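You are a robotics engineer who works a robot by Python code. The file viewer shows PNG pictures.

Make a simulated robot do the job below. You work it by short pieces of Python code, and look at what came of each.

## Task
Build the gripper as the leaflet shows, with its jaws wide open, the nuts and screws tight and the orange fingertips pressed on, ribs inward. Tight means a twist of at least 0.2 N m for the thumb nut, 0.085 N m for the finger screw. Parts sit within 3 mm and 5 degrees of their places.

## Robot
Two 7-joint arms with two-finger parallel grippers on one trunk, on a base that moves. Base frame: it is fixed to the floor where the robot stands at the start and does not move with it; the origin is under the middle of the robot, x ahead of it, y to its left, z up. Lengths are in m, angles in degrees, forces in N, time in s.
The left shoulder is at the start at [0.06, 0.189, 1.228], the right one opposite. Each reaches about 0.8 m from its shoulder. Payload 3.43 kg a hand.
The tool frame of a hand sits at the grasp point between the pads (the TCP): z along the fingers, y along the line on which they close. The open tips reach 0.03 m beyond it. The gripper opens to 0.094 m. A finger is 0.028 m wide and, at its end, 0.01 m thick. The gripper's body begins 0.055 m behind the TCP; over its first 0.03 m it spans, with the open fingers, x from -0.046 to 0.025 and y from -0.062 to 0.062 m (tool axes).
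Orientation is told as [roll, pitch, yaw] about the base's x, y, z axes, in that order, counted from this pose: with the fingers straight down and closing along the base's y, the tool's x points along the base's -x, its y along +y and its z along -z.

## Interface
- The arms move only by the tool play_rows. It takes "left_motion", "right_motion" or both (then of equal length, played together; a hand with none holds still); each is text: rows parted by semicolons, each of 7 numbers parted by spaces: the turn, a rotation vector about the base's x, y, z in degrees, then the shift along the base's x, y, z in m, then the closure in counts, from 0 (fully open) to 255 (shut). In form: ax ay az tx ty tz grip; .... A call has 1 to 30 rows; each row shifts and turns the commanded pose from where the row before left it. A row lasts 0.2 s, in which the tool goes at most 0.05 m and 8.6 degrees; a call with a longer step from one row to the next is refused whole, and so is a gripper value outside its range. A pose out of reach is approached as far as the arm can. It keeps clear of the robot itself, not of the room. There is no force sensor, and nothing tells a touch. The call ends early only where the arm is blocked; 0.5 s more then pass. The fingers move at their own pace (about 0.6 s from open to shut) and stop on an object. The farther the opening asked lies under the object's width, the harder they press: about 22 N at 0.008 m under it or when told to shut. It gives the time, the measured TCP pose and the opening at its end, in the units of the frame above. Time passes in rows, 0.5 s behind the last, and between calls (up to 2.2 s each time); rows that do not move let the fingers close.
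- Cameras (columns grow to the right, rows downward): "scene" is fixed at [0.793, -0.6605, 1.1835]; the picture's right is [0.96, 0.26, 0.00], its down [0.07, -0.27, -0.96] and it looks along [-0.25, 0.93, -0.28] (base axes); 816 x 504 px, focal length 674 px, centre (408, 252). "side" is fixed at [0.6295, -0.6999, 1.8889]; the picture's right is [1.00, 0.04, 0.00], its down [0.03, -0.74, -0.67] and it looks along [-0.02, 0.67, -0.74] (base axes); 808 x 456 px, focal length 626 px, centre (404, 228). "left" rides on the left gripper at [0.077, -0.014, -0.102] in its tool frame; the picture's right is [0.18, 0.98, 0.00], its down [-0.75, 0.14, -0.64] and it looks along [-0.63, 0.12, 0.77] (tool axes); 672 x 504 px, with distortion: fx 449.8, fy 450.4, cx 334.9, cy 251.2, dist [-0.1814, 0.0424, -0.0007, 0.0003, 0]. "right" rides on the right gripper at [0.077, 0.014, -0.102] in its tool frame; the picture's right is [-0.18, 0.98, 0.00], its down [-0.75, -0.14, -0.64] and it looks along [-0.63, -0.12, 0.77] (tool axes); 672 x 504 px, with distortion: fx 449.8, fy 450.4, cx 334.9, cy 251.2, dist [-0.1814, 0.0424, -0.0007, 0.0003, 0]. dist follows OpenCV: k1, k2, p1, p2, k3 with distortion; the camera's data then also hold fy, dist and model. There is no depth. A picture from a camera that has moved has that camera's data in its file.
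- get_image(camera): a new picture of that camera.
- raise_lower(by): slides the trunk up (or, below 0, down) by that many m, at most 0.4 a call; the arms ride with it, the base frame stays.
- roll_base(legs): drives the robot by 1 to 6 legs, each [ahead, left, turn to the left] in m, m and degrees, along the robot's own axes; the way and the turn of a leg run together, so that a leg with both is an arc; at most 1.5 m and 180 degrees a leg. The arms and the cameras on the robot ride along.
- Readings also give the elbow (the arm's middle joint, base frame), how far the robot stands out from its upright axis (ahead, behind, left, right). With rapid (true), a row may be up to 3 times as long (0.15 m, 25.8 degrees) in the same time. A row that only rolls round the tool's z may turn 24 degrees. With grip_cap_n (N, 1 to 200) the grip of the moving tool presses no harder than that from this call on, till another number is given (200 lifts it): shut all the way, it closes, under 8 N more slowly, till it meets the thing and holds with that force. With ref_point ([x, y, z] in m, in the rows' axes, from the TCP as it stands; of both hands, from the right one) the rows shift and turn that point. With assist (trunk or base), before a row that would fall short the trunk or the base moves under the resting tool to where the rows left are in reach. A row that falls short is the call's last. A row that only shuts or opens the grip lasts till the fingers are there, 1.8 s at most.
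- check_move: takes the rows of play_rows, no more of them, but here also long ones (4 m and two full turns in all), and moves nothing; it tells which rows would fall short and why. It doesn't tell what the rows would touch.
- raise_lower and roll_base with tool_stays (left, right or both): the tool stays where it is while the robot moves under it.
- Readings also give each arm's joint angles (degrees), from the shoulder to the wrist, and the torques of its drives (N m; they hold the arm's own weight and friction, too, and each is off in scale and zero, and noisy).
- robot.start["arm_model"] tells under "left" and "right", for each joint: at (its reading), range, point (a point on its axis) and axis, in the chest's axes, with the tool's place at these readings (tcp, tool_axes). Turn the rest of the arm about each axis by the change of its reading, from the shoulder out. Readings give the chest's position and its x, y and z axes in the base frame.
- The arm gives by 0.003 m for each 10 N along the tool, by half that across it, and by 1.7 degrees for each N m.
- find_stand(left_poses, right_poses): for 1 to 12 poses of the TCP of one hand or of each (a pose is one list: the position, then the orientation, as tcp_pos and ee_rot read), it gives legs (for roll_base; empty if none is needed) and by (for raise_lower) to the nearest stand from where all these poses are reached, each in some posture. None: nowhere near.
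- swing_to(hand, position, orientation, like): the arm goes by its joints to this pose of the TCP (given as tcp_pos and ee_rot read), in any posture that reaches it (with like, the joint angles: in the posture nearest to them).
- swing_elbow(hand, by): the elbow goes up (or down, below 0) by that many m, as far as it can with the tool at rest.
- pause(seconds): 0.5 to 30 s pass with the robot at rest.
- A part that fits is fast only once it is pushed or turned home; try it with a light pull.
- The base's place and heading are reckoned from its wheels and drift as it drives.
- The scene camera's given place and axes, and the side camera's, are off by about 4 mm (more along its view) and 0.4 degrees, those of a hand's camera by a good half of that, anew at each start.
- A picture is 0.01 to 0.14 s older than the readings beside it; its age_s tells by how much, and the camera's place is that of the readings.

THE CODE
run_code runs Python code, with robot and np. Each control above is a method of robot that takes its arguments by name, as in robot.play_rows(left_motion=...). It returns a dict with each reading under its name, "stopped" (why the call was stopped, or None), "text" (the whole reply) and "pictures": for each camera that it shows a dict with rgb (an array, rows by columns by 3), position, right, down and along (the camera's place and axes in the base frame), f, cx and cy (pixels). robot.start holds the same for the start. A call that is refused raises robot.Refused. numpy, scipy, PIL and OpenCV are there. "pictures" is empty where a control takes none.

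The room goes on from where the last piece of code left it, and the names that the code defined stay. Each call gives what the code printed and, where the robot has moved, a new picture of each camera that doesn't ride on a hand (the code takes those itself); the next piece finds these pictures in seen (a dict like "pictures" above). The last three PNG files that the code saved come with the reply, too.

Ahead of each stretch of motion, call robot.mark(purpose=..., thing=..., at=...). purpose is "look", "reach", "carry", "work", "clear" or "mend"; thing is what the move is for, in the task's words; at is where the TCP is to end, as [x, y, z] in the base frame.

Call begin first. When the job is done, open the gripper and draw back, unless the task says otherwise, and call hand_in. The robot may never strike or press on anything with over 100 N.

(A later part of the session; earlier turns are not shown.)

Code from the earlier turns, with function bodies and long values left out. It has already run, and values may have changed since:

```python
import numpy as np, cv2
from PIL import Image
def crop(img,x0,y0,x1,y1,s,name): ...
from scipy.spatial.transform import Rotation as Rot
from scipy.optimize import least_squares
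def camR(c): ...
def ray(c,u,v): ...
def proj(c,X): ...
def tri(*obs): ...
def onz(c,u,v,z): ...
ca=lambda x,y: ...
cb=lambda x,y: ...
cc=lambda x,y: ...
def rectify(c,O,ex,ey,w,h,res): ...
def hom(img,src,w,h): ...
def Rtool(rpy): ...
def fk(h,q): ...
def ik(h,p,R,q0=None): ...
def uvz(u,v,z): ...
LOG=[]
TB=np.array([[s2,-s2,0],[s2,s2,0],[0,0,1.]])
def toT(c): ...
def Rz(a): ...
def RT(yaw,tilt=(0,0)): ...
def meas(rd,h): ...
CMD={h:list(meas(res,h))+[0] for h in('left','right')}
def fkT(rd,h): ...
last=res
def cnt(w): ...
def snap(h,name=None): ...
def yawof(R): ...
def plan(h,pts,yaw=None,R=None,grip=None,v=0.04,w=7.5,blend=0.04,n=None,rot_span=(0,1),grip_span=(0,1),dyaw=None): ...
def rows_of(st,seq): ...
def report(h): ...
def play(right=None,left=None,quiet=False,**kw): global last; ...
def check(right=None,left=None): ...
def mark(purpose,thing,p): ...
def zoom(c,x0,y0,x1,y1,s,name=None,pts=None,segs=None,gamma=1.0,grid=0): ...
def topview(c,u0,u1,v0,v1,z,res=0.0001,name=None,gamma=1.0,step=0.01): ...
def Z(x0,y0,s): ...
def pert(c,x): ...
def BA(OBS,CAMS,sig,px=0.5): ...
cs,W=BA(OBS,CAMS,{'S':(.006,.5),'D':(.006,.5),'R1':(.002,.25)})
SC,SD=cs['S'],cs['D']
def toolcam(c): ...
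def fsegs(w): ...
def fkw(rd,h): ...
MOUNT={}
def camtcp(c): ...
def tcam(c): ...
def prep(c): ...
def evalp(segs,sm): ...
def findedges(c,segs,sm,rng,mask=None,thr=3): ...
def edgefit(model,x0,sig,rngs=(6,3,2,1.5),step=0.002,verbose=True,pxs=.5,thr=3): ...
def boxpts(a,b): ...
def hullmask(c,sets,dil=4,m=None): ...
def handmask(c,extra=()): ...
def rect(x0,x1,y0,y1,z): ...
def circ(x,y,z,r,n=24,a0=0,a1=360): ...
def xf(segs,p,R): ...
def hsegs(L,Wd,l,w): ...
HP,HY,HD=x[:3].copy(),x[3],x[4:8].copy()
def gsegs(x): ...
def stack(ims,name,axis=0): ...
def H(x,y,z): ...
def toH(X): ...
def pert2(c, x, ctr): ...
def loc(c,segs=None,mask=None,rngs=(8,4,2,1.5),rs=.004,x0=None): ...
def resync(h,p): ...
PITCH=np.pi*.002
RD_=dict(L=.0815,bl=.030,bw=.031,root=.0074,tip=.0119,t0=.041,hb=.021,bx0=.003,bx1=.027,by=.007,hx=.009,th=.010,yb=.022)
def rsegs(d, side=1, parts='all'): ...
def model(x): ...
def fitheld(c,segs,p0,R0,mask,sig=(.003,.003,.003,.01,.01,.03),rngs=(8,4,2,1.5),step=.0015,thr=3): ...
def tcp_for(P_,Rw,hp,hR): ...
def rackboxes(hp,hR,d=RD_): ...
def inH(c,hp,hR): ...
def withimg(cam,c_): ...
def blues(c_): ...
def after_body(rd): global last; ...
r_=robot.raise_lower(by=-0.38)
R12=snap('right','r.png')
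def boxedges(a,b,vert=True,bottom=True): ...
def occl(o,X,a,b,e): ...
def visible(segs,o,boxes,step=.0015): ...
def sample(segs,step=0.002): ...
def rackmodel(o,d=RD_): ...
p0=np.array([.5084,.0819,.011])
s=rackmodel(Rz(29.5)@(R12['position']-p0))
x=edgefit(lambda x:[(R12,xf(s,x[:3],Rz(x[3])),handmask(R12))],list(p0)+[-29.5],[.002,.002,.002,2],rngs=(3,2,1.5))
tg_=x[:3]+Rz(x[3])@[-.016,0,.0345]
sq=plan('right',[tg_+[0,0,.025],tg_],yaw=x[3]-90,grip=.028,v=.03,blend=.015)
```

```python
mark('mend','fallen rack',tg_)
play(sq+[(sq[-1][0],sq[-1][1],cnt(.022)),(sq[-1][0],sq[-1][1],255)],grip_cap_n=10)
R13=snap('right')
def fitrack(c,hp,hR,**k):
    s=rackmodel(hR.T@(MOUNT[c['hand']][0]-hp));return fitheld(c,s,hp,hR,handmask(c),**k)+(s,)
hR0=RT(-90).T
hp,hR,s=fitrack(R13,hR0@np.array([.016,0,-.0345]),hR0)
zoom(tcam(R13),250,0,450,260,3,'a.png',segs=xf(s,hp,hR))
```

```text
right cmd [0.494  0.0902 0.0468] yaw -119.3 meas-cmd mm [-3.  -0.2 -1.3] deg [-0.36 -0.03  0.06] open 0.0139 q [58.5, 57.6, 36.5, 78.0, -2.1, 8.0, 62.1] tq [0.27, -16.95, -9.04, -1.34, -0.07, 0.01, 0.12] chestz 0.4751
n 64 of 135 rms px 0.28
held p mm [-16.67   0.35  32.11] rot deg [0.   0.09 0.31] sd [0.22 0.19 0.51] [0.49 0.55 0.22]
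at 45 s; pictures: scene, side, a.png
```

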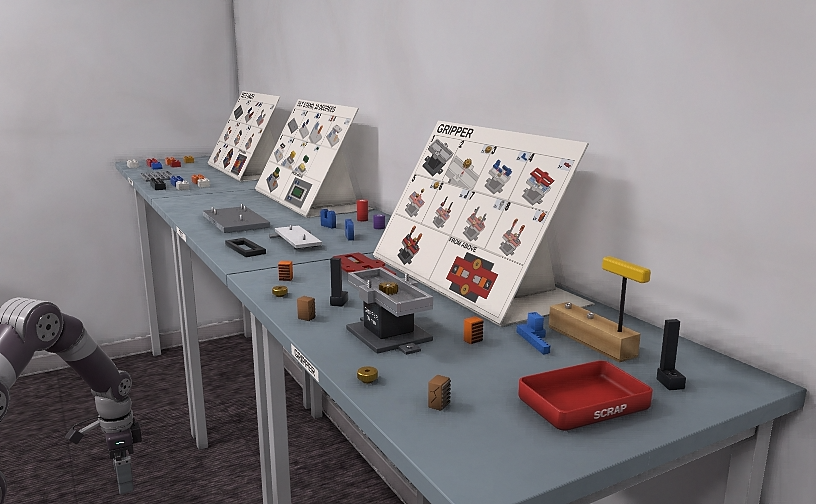

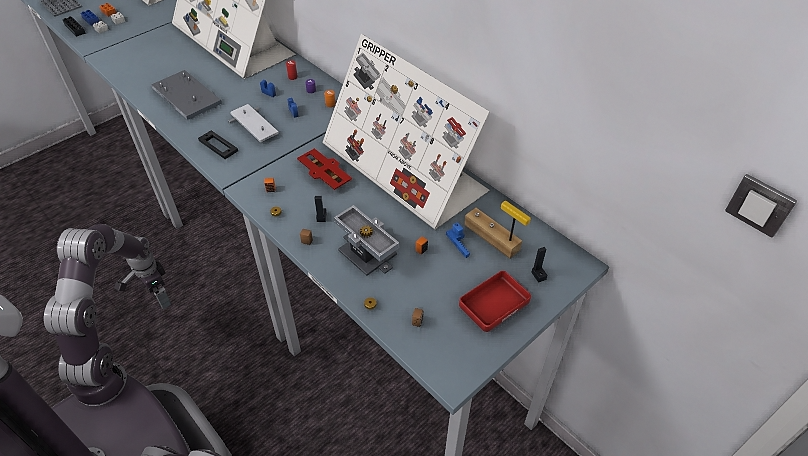

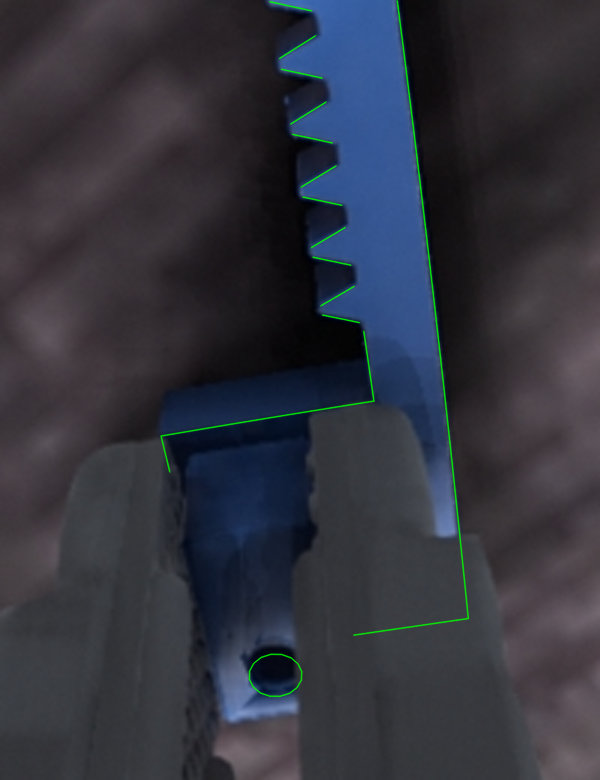

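```python
p,R,g=CMD['right']
play(plan('right',[p+[0,0,.025]],v=.012))
c_=snap('right');hp,hR,s=fitrack(c_,hp,hR,rngs=(4,2,1.5))
last=robot.pause(seconds=2);c_=snap('right');hp2,hR2,s=fitrack(c_,hp,hR,rngs=(4,2,1.5));print(last['right_opening'])
zoom(tcam(c_),250,0,450,260,2,'a.png',segs=xf(s,hp2,hR2))
```

```text
right cmd [0.494  0.0902 0.0718] yaw -119.3 meas-cmd mm [-3.1 -1.5  1.2] deg [-0.36 -0.03 -0.24] open 0.0139 q [58.7, 52.5, 36.7, 81.8, -1.9, 9.0, 61.7] tq [0.39, -16.41, -9.57, -1.76, -0.09, 0.02, 0.13] chestz 0.475
n 64 of 135 rms px 0.28
held p mm [-16.65   0.32  32.16] rot deg [0.07 0.07 0.  ] sd [0.2  0.2  0.48] [0.49 0.55 0.23]
n 64 of 136 rms px 0.28
held p mm [-16.67   0.31  32.28] rot deg [0.05 0.07 0.01] sd [0.2  0.21 0.49] [0.49 0.55 0.24]
0.0139
at 48 s; pictures: scene, side, a.png
```

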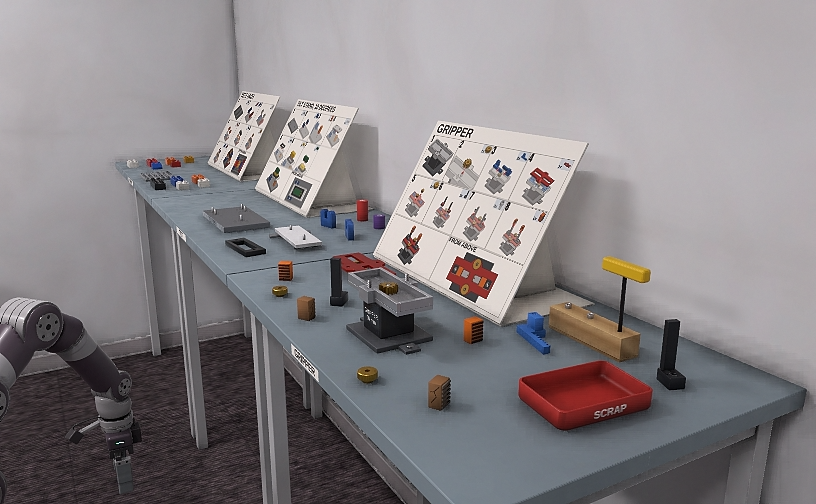

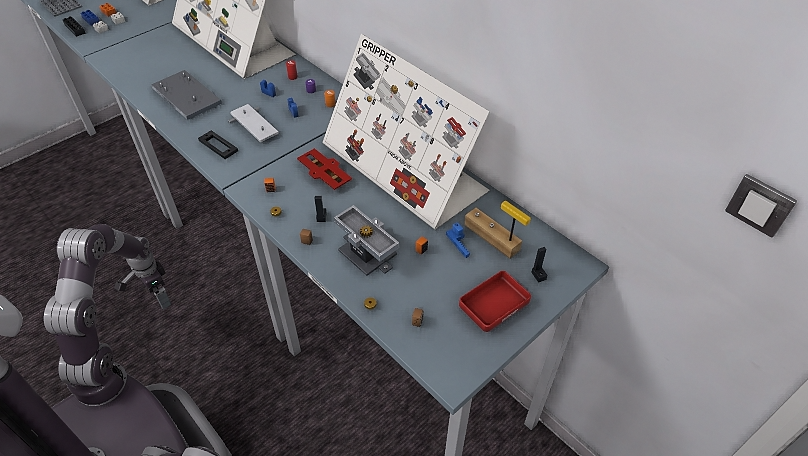

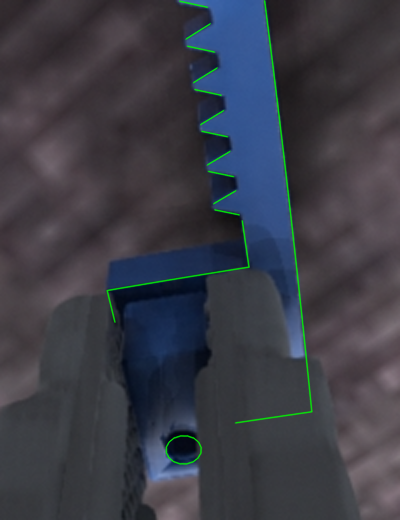

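```python
hp,hR=hp2,hR2
mark('mend','fallen rack back to the bench',[.284,.509,1.0])
play(plan('right',[[.46,.12,.22],[.30,.20,.245],[.056,.211,.245]],yaw=-90.4,blend=.1))
for by in(.38,.375):
    r_=robot.raise_lower(by=by);print(r_['stopped'],r_['right_opening'])
    assert r_['right_opening']>.01
after_body(robot.roll_base(legs=[[0.302,-0.223,0]]))
R14=LOG[-1];print(R14['open'])
Image.fromarray(R14['rgb']).save('r.png')
```

```text
right cmd [0.056 0.211 0.245] yaw -90.4 meas-cmd mm [-1.1  1.3  0.2] deg [-0.1 -0.1 -0.2] open 0.0139 q [-23.1, 19.6, 33.9, 105.9, -0.1, 20.6, 112.9] tq [0.85, -13.66, -9.85, -2.38, -0.01, -0.09, 0.06] chestz 0.4758
None 0.0139
None 0.0139
left [-0.2071  0.4805  1.0564] -0.7900924108607905 [43.0, 17.0, 26.3, 103.6, 0.0, 33.1, -43.0]
right [0.2868 0.5152 1.0007] -90.48910886106395 [-23.1, 20.4, 31.1, 107.9, -0.1, 20.5, 113.0]
None [0.2205 0.1491 0.    ] 44.3 [0.2641, -0.0476, 1.2262] [-0.799, 0.191]
0.0139
at 66 s; pictures: scene, side, r.png
```

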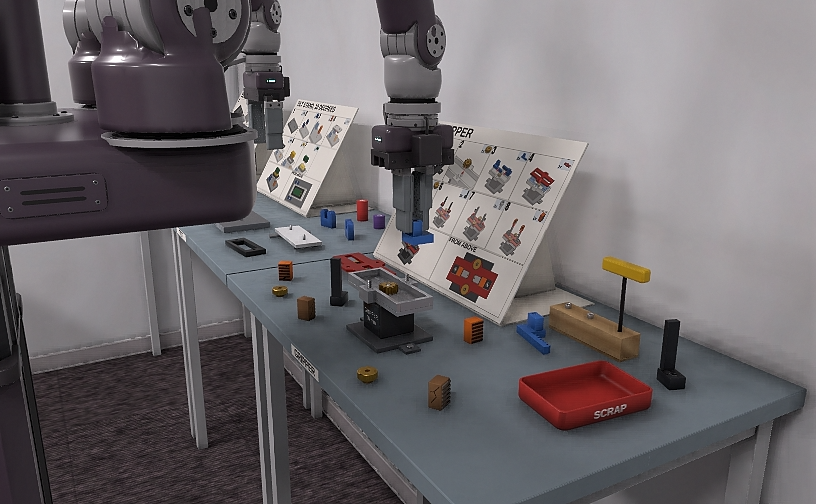

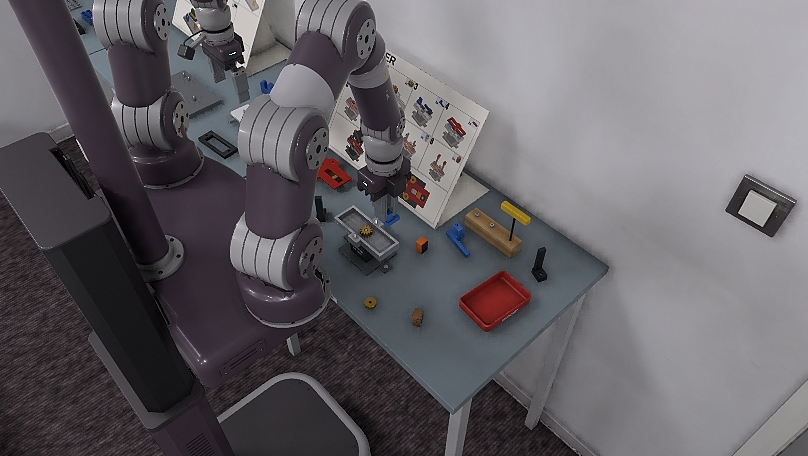

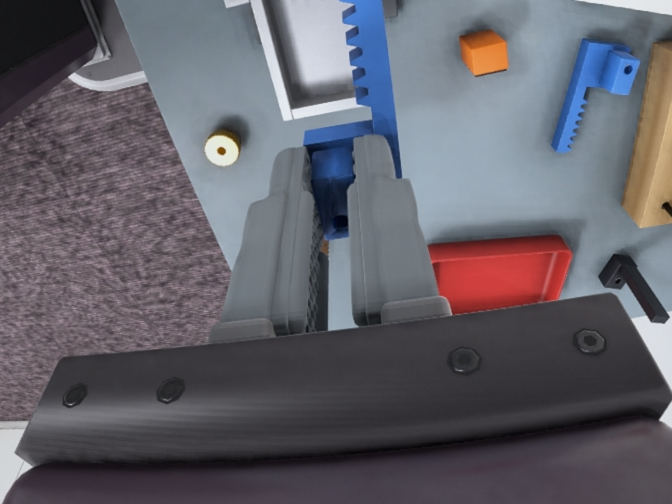

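```python
stack([zoom(R14,190,0,420,180,3,pts=[W['nutR'],H(.076,-.028,0),H(.070,-.0223,0)],grid=20),zoom(R14,442,10,672,330,3,pts=[W['rackB'],W['tipR'],W['keyhole'],W['wFR'],W['fingR']],grid=20)],'a.png',1)
```

```text
at 66 s; pictures: a.png
```

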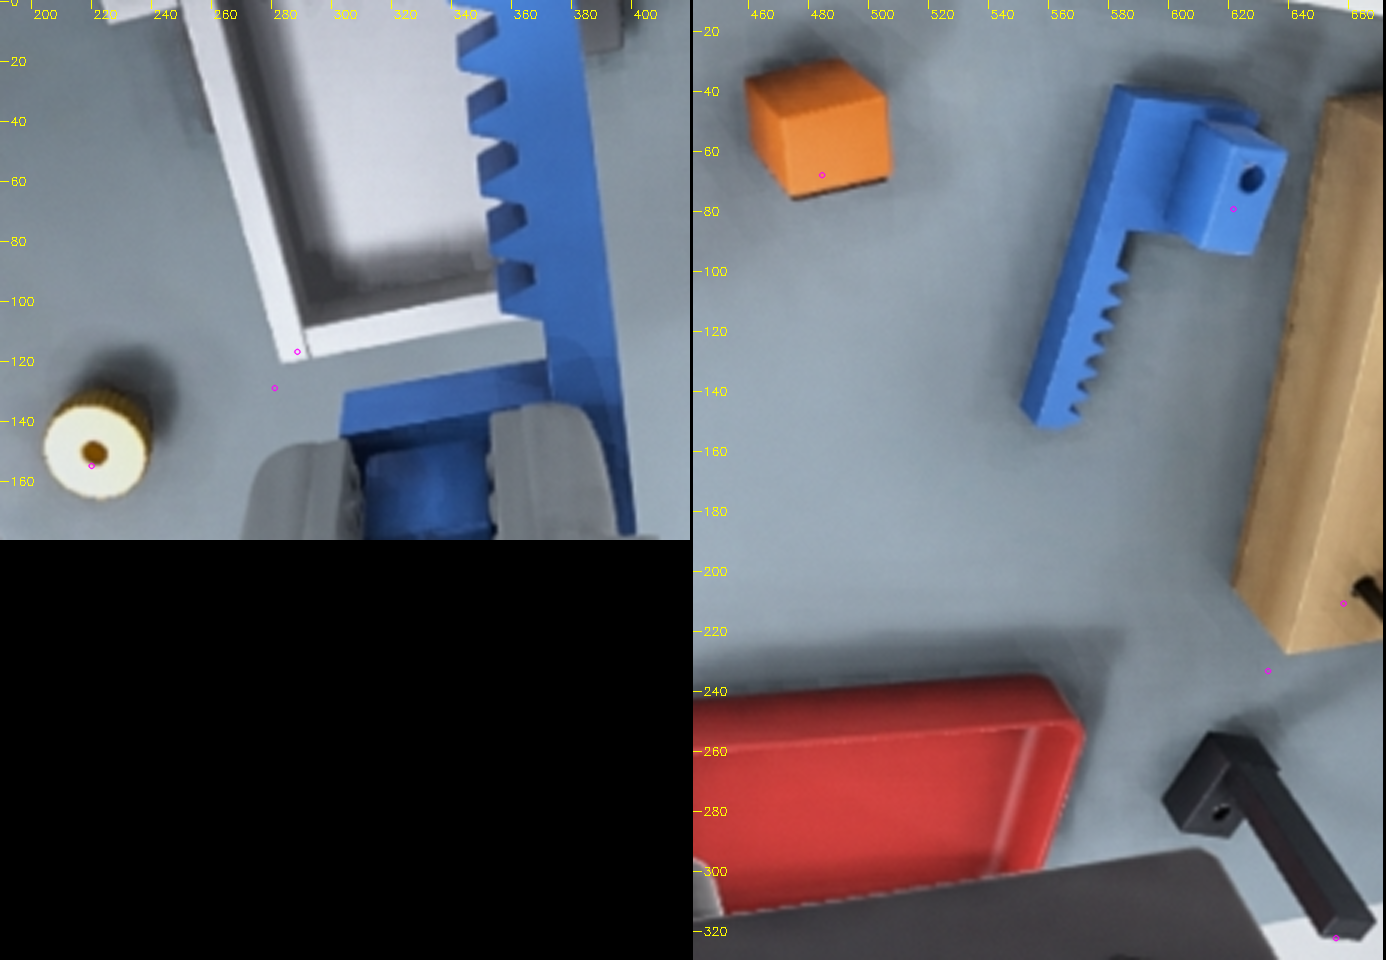

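```python
z1=Z(190,0,3);z2=lambda x,y:Z(442,10,3)(x-693,y)
ob=[(W['nutR'],z1(95,453)),(H(.076,-.028,0),z1(281,362)),(H(.070,-.0223,0),z1(304,328)),(W['rackB'],z2(1251,179)),(W['keyhole'],z2(1364,587)),(W['wFR'],z2(1288,653)),(W['tipR'],z2(836,147)),(W['fingR'],z2(1347,922))]
def mv(X,x): return HP+Rz(x[3])@(X-HP)+x[:3]
s_=least_squares(lambda x:np.concatenate([proj(R14,mv(X,x))[0]-p for X,p in ob]),[0,0,0,0],x_scale=[1e-3]*3+[.1]);print(s_.x,np.round(s_.fun,1))
x=s_.x.copy();x[2]=0
W={k:mv(X,x) for k,X in W.items()}
def mvcam(c_,x):
    d=dict(c_);d['position']=mv(c_['position'],x)
    for k in('right','down','along'): d[k]=Rz(x[3])@c_[k]
    return d
SC,SD=mvcam(SC,x),mvcam(SD,x);HP=HP+x[:3];HY+=x[3];HR=Rz(HY);print(HP,HY)
hp,hR,s=fitrack(R14,hp,hR,rngs=(4,2,1.5))
c=loc(R14,mask=handmask(R14,rackboxes(hp,hR)),rngs=(4,2,1.5))
resync('right',c['vp'])
p1,R1_=tcp_for(H(.0695,-.0003,.0165),HR,hp,hR);yw=yawof(R1_);print(p1,yw)
mark('carry','right rack',p1-[0,0,.017])
play(plan('right',[p1+[0,0,.025],p1],yaw=yw,blend=.02,v=.03))
R15=snap('right')
def hsegs2():
    s=hsegs(*HD)
    for sg in(1,-1):
        s+=[np.array([[x_,sg*.0285,0],[x_,sg*.040,0]]) for x_ in(.0139,-.0139)]+[np.array([[-.0139,sg*.0398,0],[.0139,sg*.0398,0]])]
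    return s
c=loc(R15,segs=xf(hsegs2(),HP,HR),mask=handmask(R15,rackboxes(hp,hR)))
hp,hR,s=fitrack(R15,hp,hR,rngs=(3,2,1.5))
P_,Q=inH(c,hp,hR);print(P_*1e3,np.degrees(Rot.from_matrix(Q).as_rotvec()))
zoom(c,160,0,480,260,4,'a.png',segs=c['segs']+xf(s,c['vp']+c['vR']@hp,c['vR']@hR))
```

```text
[-0.0048  0.0021  0.0009  0.3225] [ 0.1 -1.2 -0.   0.5 -0.1 -0.6 -0.3  1.2 -0.8 -0.8 -0.9  0.1 -0.4  0.5  2.8  0.5]
[0.2246 0.5119 0.8779] -0.09106460947998113
n 64 of 136 rms px 0.28
held p mm [-16.87   0.12  33.  ] rot deg [ 0.1  -0.09  0.06] sd [0.21 0.18 0.56] [0.47 0.56 0.22]
n 89 of 371 rms px 0.16
loc shift mm [-0.59  0.54  0.57] deg [ 0.02  0.   -0.09] sd [0.81 0.59 1.72] | tcp [0.2861 0.5157 1.0019] vis-cmd [230.08 304.68 756.87] rot [-0.13 -0.2  -0.18]
[0.2772 0.5112 0.9273] -89.71107020499876
right cmd [0.2772 0.5112 0.9273] yaw -89.7 meas-cmd mm [ 0.4 -0.8 -1.3] deg [-0.1   0.3  -0.39] open 0.0139 q [-24.5, 31.4, 36.0, 101.8, 1.2, 10.6, 112.6] tq [0.51, -14.8, -9.84, -1.69, -0.07, 0.01, 0.1] chestz 1.2262
n 91 of 417 rms px 0.38
loc shift mm [-0.15  0.7  -1.55] deg [-0.05 -0.02 -0.02] sd [0.22 0.21 0.3 ] | tcp [0.2787 0.5104 0.9254] vis-cmd [ 1.55 -0.8  -1.91] rot [-0.05  0.15 -0.42]
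n 62 of 136 rms px 0.37
held p mm [-16.57  -0.06  32.18] rot deg [0.27 0.02 0.39] sd [0.22 0.23 0.56] [0.5  0.55 0.25]
[70.5915 -1.556  15.3195] [-0.542   0.3124 -0.8106]
at 68 s; pictures: scene, side, a.png
```

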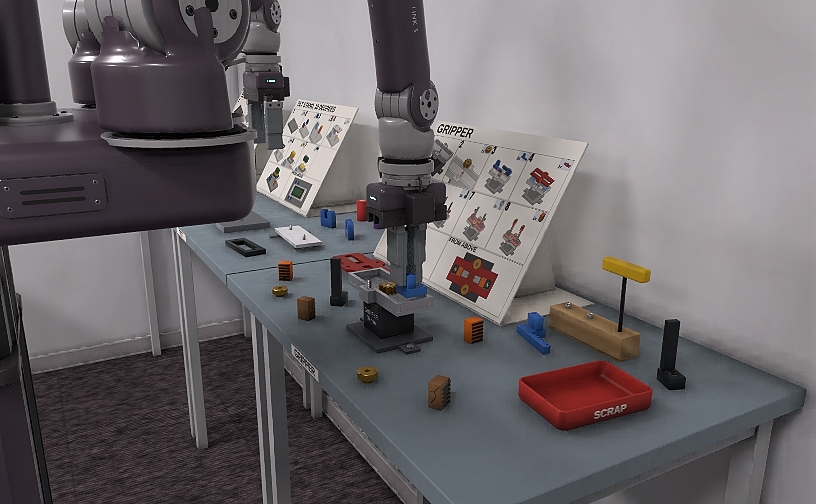

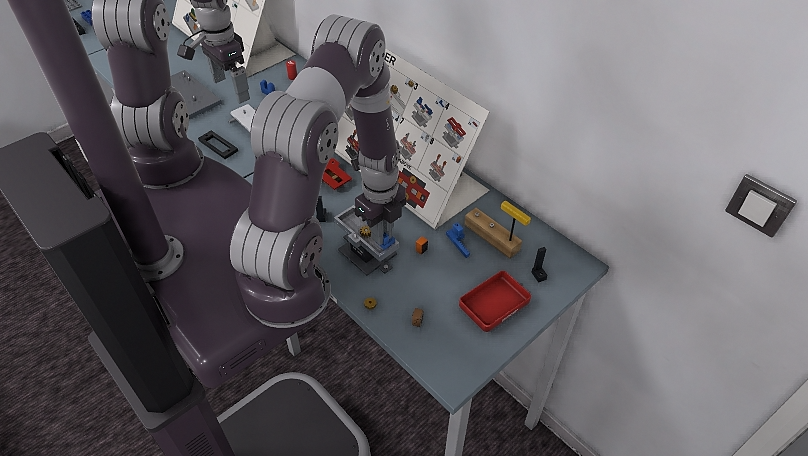

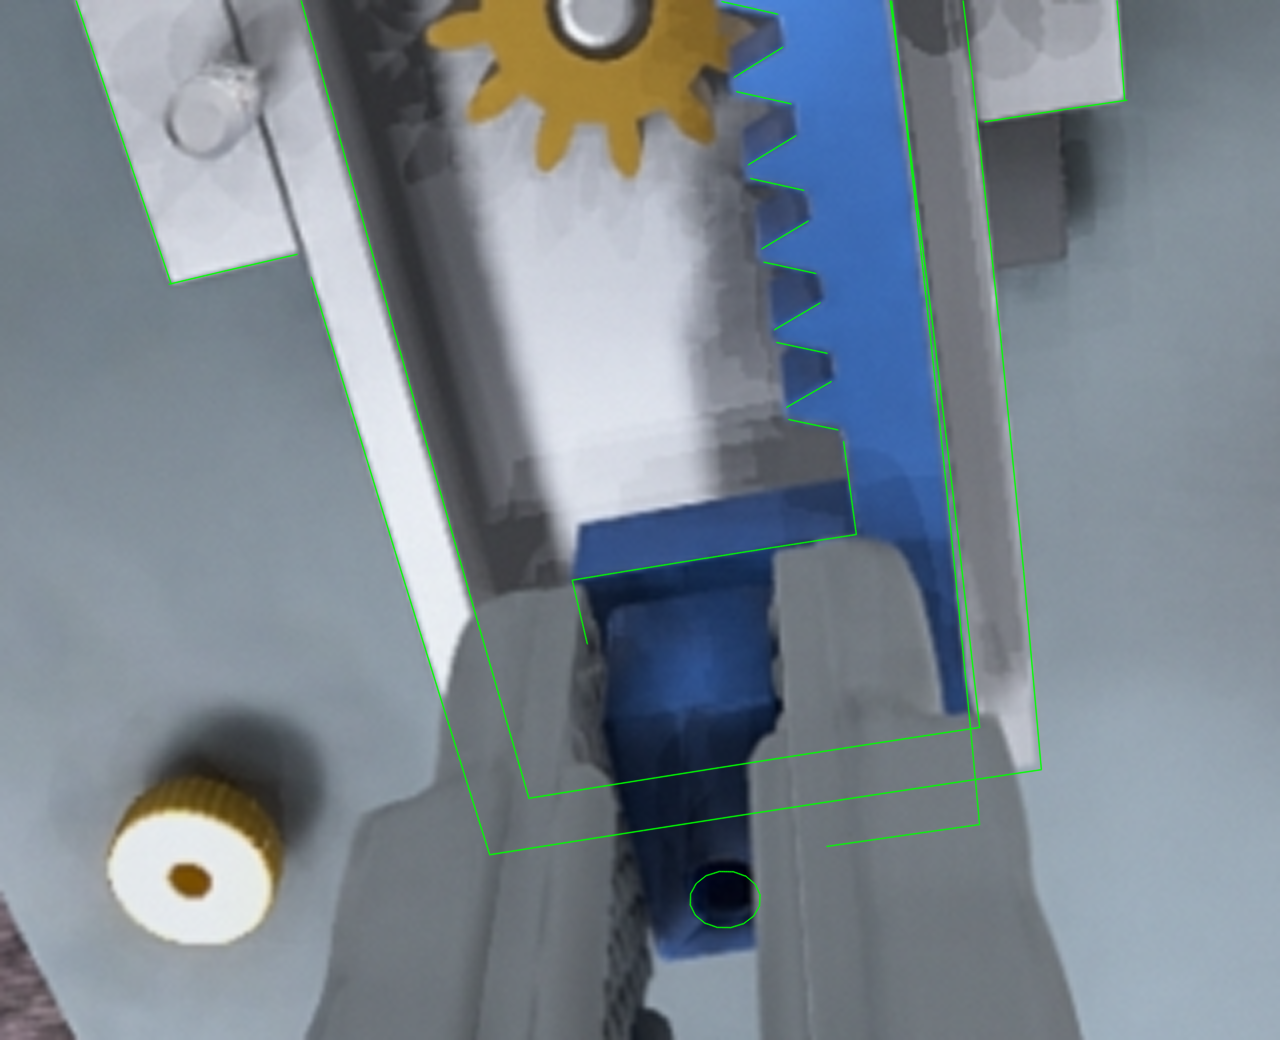

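```python
def held_boxes_mask(c,sets): return handmask(c,sets)
def racks_fit(c,hp0,hR0,sig=(.001,.0003,.001,.002,.002,.01)):
    s=rackmodel(hR0.T@(MOUNT[c['hand']][0]-hp0))[:-16]
    return fitheld(c,s,hp0,hR0,handmask(c),sig=sig,rngs=(3,2,1.5))+(s,)
hpA=np.array([-.01667,.0003,.0323]);hRA=Rot.from_rotvec(np.radians([0,0,.35])).as_matrix()@RT(-90).T
for c_ in(R13,R14,R15): hp,hR,s=racks_fit(c_,hpA,hRA)
def axsegs(): return [circ(0,0,-.0008,.0042,24)]
c=loc(R15,segs=xf(hsegs2(),HP,HR),mask=handmask(R15,rackboxes(hp,hR)),rs=.002)
P_,Q=inH(c,hp,hR);print(P_*1e3,np.degrees(Rot.from_matrix(Q).as_rotvec()))
print('tooth5 in H',(P_+Q@[-.0694,.012,0])*1e3)
a=topview(c,HP[0]-.01,HP[0]+.05,HP[1]-.035,HP[1]+.035,HP[2]-.0008,0.0001,step=.005)
b=topview(c,HP[0]-.01,HP[0]+.05,HP[1]-.035,HP[1]+.035,HP[2]+P_[2],0.0001,step=.005)
stack([a,b],'a.png',1);print(HP)
```

```text
n 56 of 119 rms px 0.26
held p mm [-16.69   0.32  32.13] rot deg [ 0.    0.   -0.01] sd [0.22 0.18 0.59] [0.11 0.11 0.2 ]
n 57 of 119 rms px 0.28
held p mm [-16.8    0.18  32.61] rot deg [ 0.01 -0.   -0.05] sd [0.22 0.17 0.65] [0.11 0.11 0.2 ]
n 56 of 119 rms px 0.39
held p mm [-16.64   0.18  32.21] rot deg [0.   0.   0.19] sd [0.22 0.22 0.62] [0.11 0.11 0.22]
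n 91 of 417 rms px 0.38
loc shift mm [-0.15  0.67 -1.54] deg [-0.01 -0.01 -0.01] sd [0.16 0.12 0.27] | tcp [0.2787 0.5103 0.9254] vis-cmd [ 1.56 -0.83 -1.9 ] rot [-0.01  0.17 -0.42]
[70.6586 -1.3176 15.2958] [-0.0121  0.175  -0.5756]
tooth5 in H [ 1.383 11.379 15.505]
[0.2246 0.5119 0.8779]
at 68 s; pictures: a.png
```

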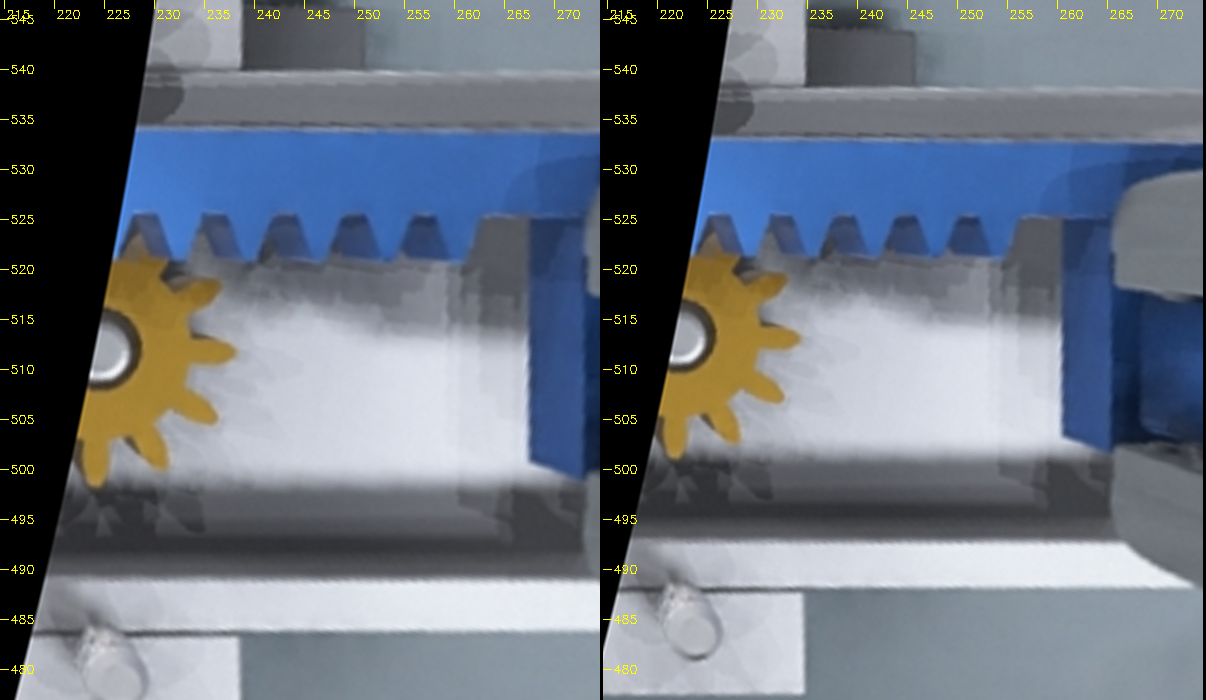

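```python
def correct(h,c,pt,Rt=None,yawonly=True):
    """resync to the visual pose c; returns commanded orientation that should give Rt"""
    resync(h,c['vp'])
    if Rt is None: return CMD[h][1]
    rv=Rot.from_matrix(Rt@c['vR'].T).as_rotvec()
    if yawonly: rv[:2]=0
    return Rot.from_rotvec(rv).as_matrix()@CMD[h][1]
def place_pose(c,Pw,Rw,hp,hR):
    # keep the hand's tilt, only turn about z
    rv=Rot.from_matrix(Rw@hR.T@c['vR'].T).as_rotvec();Rt=Rz(np.degrees(rv[2]))@c['vR'];return Pw-Rt@hp,Rt
p1,Rt=place_pose(c,H(.0693,-.0003,.0122),HR,hp,hR);Rc=correct('right',c,p1,Rt)
play(plan('right',[p1],R=Rc,n=2))
R16=snap('right');c=loc(R16,segs=xf(hsegs2(),HP,HR),mask=handmask(R16,rackboxes(hp,hR)),rs=.002)
P_,Q=inH(c,hp,hR);print(P_*1e3,np.degrees(Rot.from_matrix(Q).as_rotvec()));print('gap in H',(P_+Q@[-.0694,.012,0])*1e3)
zoom(c,160,0,480,200,3,'a.png',segs=c['segs']+xf(s,c['vp']+c['vR']@hp,c['vR']@hR))
```

```text
right cmd [0.2774 0.5112 0.9223] yaw -89.1 meas-cmd mm [-0.8 -1.   2.5] deg [-0.1   0.1   0.04] open 0.0139 q [-24.8, 31.9, 36.0, 101.4, 0.9, 10.6, 112.2] tq [0.34, -14.64, -9.59, -1.48, -0.04, 0.0, 0.08] chestz 1.2262
n 93 of 417 rms px 0.41
loc shift mm [-0.74 -0.49 -0.33] deg [-0.01 -0.01  0.  ] sd [0.16 0.12 0.27] | tcp [0.2777 0.5104 0.9227] vis-cmd [ 0.29 -0.77  0.35] rot [-0.17  0.02  0.05]
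[69.6724 -1.024  12.593 ] [-0.1696  0.0201  0.4689]
gap in H [ 0.1765 10.4076 12.5827]
at 69 s; pictures: scene, side, a.png
```

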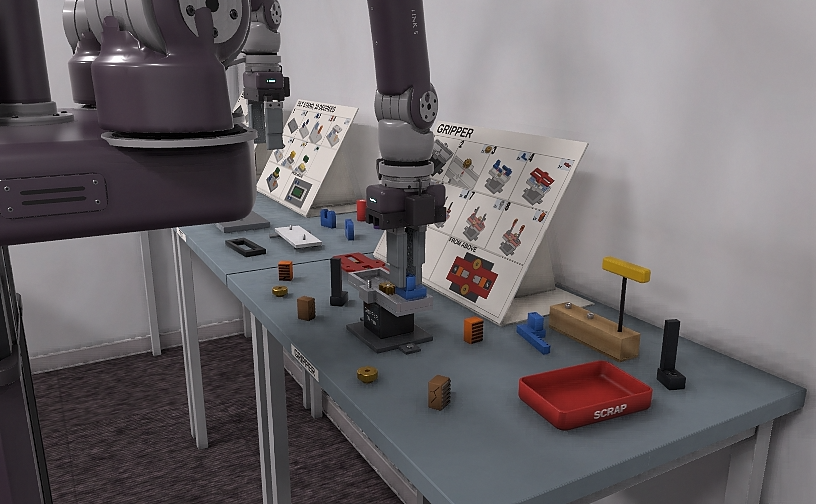

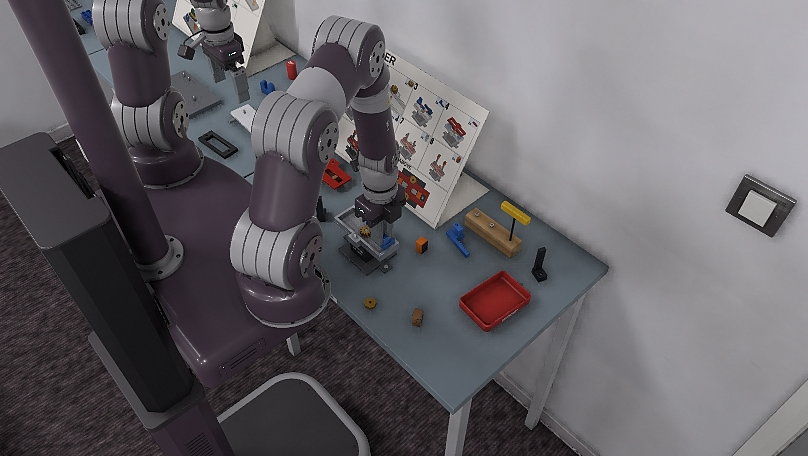

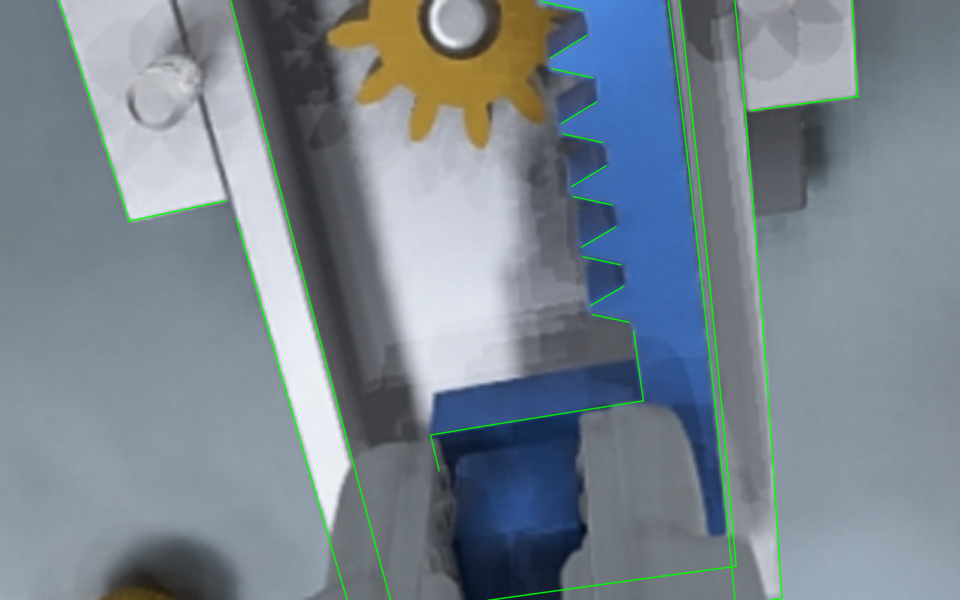

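```python
p1,Rt=place_pose(c,H(.0693,-.0002,.0115),HR@Rz(.15),hp,hR);Rc=correct('right',c,p1,Rt)
play(plan('right',[p1],R=Rc,n=1))
def look_rack(h='right',flip=False):
    c_=snap(h);c=loc(c_,segs=xf(hsegs2(),HP,HR),mask=handmask(c_,rackboxes(hp,hR)),rs=.002)
    a,b,s=racks_fit(c_,hp,hR,sig=(.001,.0003,.001,.004,.01,.01))
    P_,Q=inH(c,hp,hR)
    if flip: P_=Rz(180)@P_;Q=Rz(180)@Q
    print('rack',P_*1e3,np.degrees(Rot.from_matrix(Q).as_rotvec()),'gap in H',(P_+Q@[-.0694,.012,0])*1e3)
    zoom(c,160,0,480,200,3,'a.png',segs=c['segs']+xf(s,c['vp']+c['vR']@hp,c['vR']@hR));return c
c=look_rack()
```

```text
right cmd [0.2773 0.5113 0.9216] yaw -89.5 meas-cmd mm [0.  0.2 0. ] deg [-0.2  -0.1  -0.15] open 0.0139 q [-24.7, 32.5, 36.0, 101.0, 0.7, 10.7, 112.8] tq [0.77, -14.19, -9.56, -1.81, -0.06, -0.02, 0.08] chestz 1.2262
n 90 of 417 rms px 0.37
loc shift mm [ 0.03 -1.03 -1.15] deg [-0.02 -0.01  0.01] sd [0.15 0.12 0.25] | tcp [0.2775 0.5112 0.9204] vis-cmd [ 0.23 -0.16 -1.19] rot [-0.3  -0.07 -0.22]
n 55 of 120 rms px 0.31
held p mm [-16.53   0.32  31.96] rot deg [ 0.01  0.02 -0.04] sd [0.25 0.19 0.61] [0.23 0.55 0.22]
rack [69.5815 -0.5176 10.3382] [-0.3047 -0.0643 -0.1253] gap in H [ 0.208  11.6338 10.1961]
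at 70 s; pictures: scene, side, a.png
```

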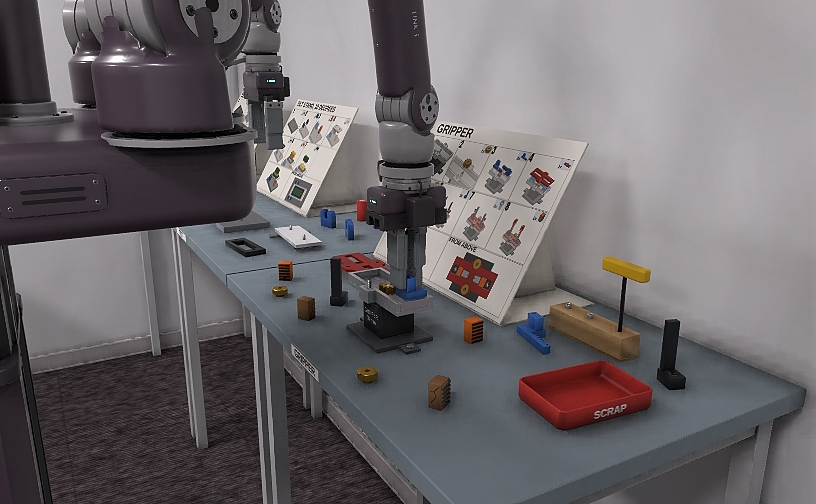

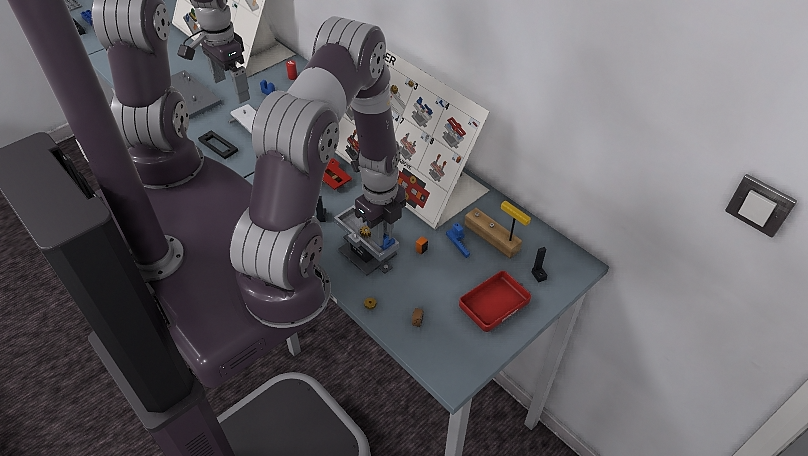

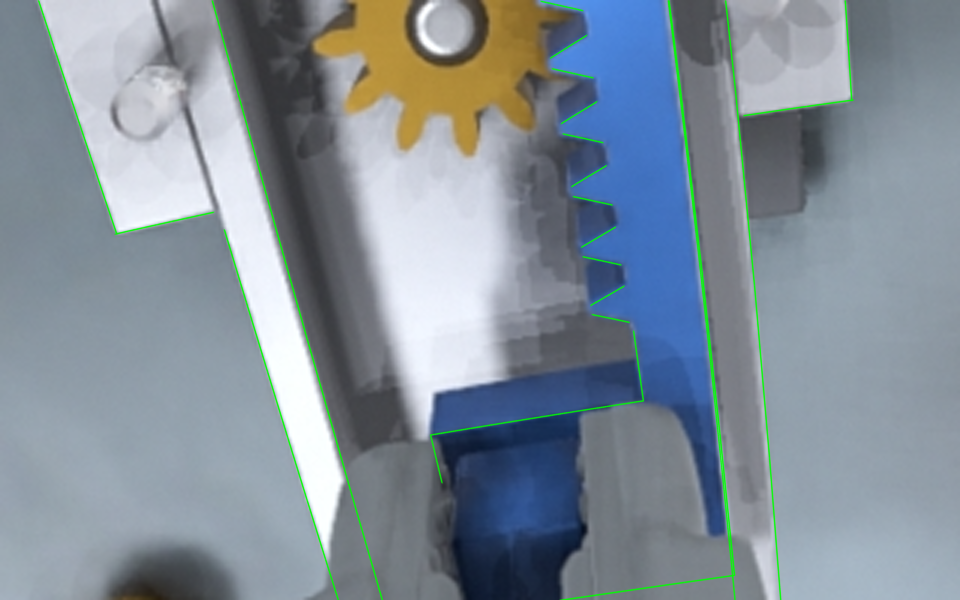

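```python
p,R,g=CMD['right']
play([(p+[-.00015,0,-.002],R,g),(p+[-.00015,0,-.004],R,g)])
c=look_rack()
```

```text
right cmd [0.2771 0.5113 0.9176] yaw -89.5 meas-cmd mm [-1.1  0.3  0.7] deg [-0.2  -0.1  -0.15] open 0.0139 q [-24.9, 33.0, 36.2, 100.6, 0.7, 10.3, 113.0] tq [0.27, -14.86, -9.4, -1.51, 0.01, -0.08, 0.07] chestz 1.2262
n 90 of 417 rms px 0.39
loc shift mm [ 0.46 -0.55 -0.57] deg [-0.02 -0.01  0.01] sd [0.15 0.11 0.24] | tcp [0.2768 0.511  0.9172] vis-cmd [-0.38 -0.35 -0.37] rot [-0.2  -0.03 -0.22]
n 56 of 120 rms px 0.28
held p mm [-16.75   0.08  32.41] rot deg [ 0.02 -0.09 -0.18] sd [0.25 0.18 0.65] [0.23 0.56 0.2 ]
rack [68.8022 -0.6442  7.1431] [-0.1983 -0.0315 -0.1242] gap in H [-0.5716 11.506   7.0632]
at 70 s; pictures: scene, side, a.png
```

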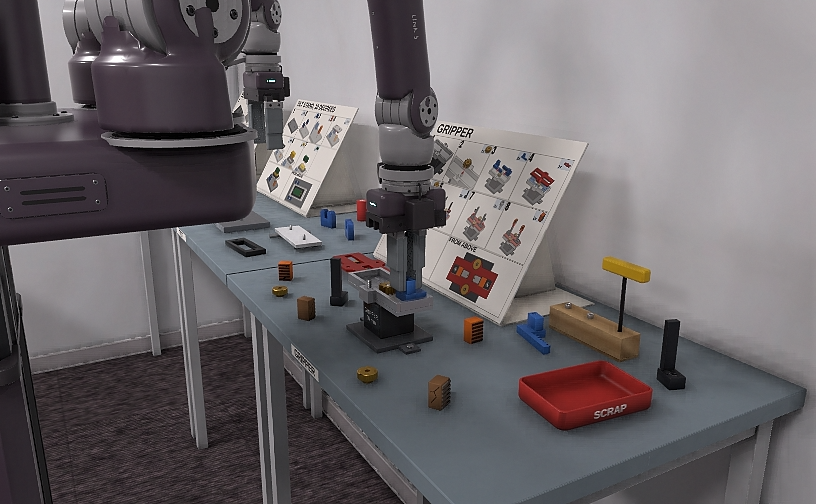

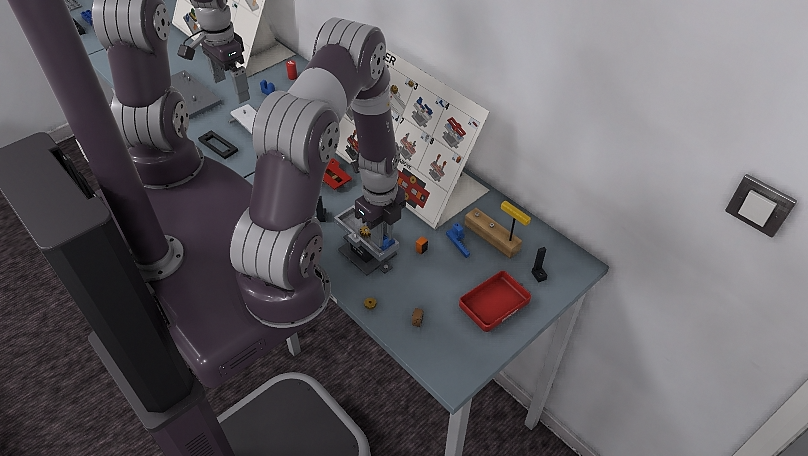

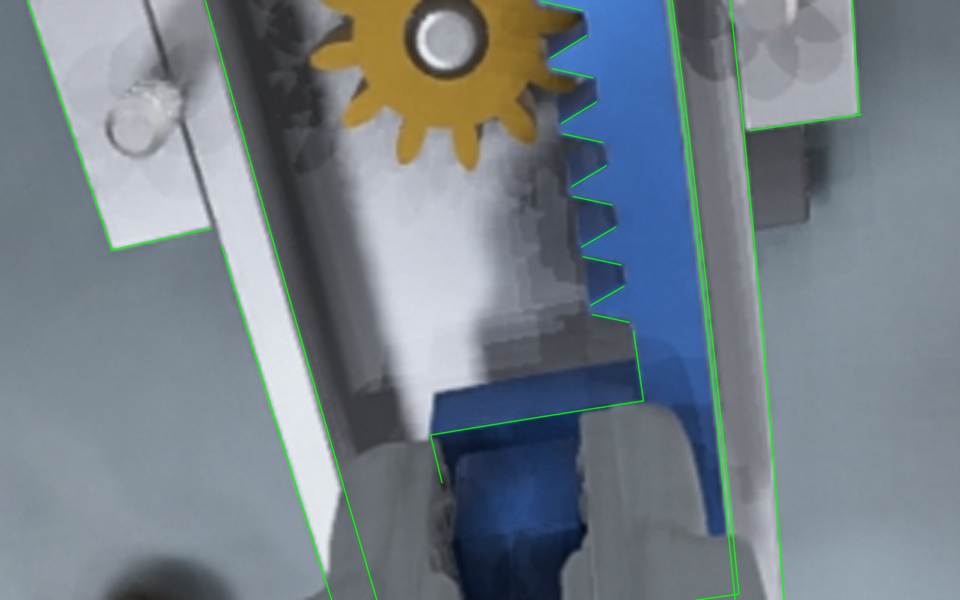

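```python
p,R,g=CMD['right']
play([(p+np.array([.0008,.0005,-.0075])*t,R,g) for t in(.35,.7,1)])
c=look_rack()
```

```text
right cmd [0.2779 0.5118 0.9101] yaw -89.5 meas-cmd mm [-0.9 -0.2  2.1] deg [-0.3  -0.1  -0.15] open 0.0139 q [-24.6, 34.3, 36.4, 99.6, 1.0, 9.9, 112.5] tq [1.22, -13.9, -9.65, -2.21, -0.15, -0.25, 0.13] chestz 1.2263
n 88 of 417 rms px 0.40
loc shift mm [-0.85 -0.08 -1.1 ] deg [-0.02 -0.01  0.03] sd [0.14 0.1  0.23] | tcp [0.2773 0.512  0.9107] vis-cmd [-0.64  0.11  0.59] rot [-0.28 -0.16 -0.21]
n 55 of 120 rms px 0.30
held p mm [-16.53   0.21  31.89] rot deg [ 0.01  0.03 -0.03] sd [0.25 0.18 0.62] [0.23 0.55 0.21]
rack [69.4123  0.267   0.6419] [-0.2823 -0.1578 -0.1143] gap in H [ 0.0367 12.4049  0.3914]
at 71 s; pictures: scene, side, a.png
```

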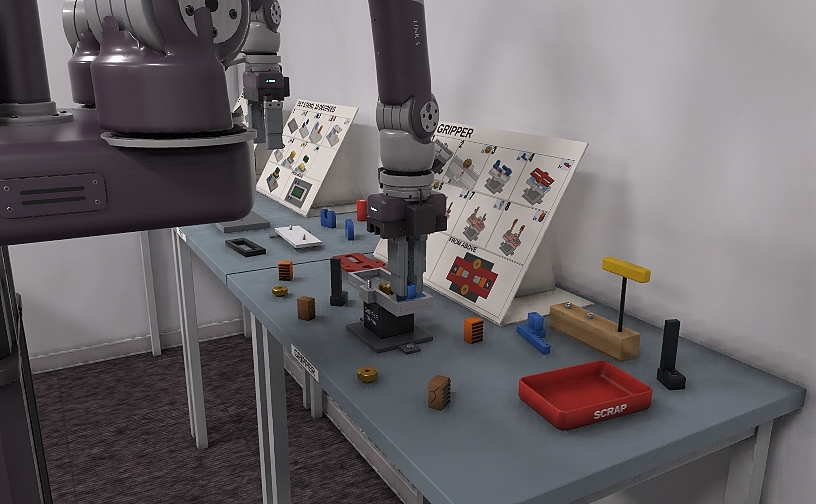

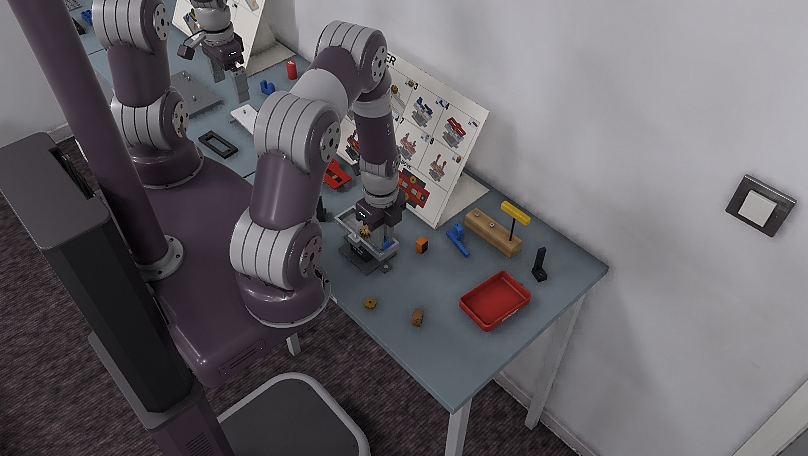

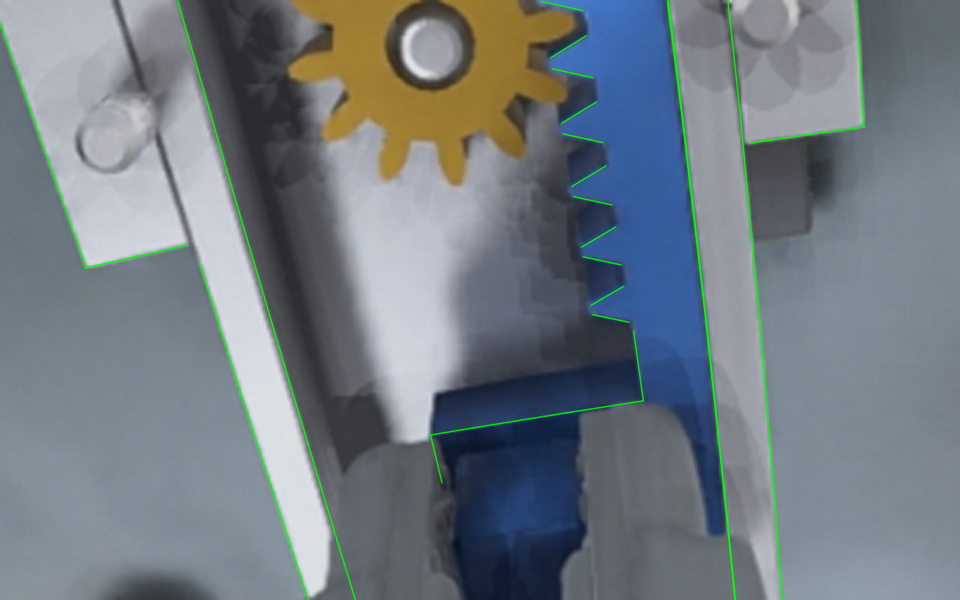

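```python
p,R,g=CMD['right']
mark('clear','right rack',p+[0,0,.05])
play([(p+[0,-.0002,-.0006],R,g),(p+[0,-.0002,-.0006],R,cnt(.024))],quiet=True)
ctr=W['rackB']+Rz(168)@[-.009,0,0];print(ctr,W['leafBR'],W['leafTR'])
mark('reach','left rack',[ctr[0],ctr[1],.85])
sq=plan('right',[p+[0,0,.07],[.325,.66,.98],[ctr[0]+.002,ctr[1],.91]],dyaw=167.5,R=RT(78),grip=.034,blend=.035,rot_span=(.12,.95),w=8.5,grip_span=(.3,.8))
print(len(sq));play(sq)
R17=snap('right','r.png');print(camtcp(R17)[0])
topview(R17,.29,.39,.66,.73,.8125,0.00012,'a.png')
```

```text
[0.3293 0.6961 0.8319] [0.2785 0.6712 0.8029] [0.2786 0.8221 1.0639]
32
right cmd [0.3313 0.6961 0.91  ] yaw 78.0 meas-cmd mm [-1.   1.2 -1.5] deg [-0.02 -0.1  -0.2 ] open 0.0329 q [-10.4, 59.1, 18.7, 64.4, -0.2, 37.9, -68.1] tq [1.19, -20.9, -11.71, -3.76, -0.08, -0.08, 0.05] chestz 1.2272
[0.3303 0.6958 0.9106]
at 79 s; pictures: scene, side, r.png, a.png
```

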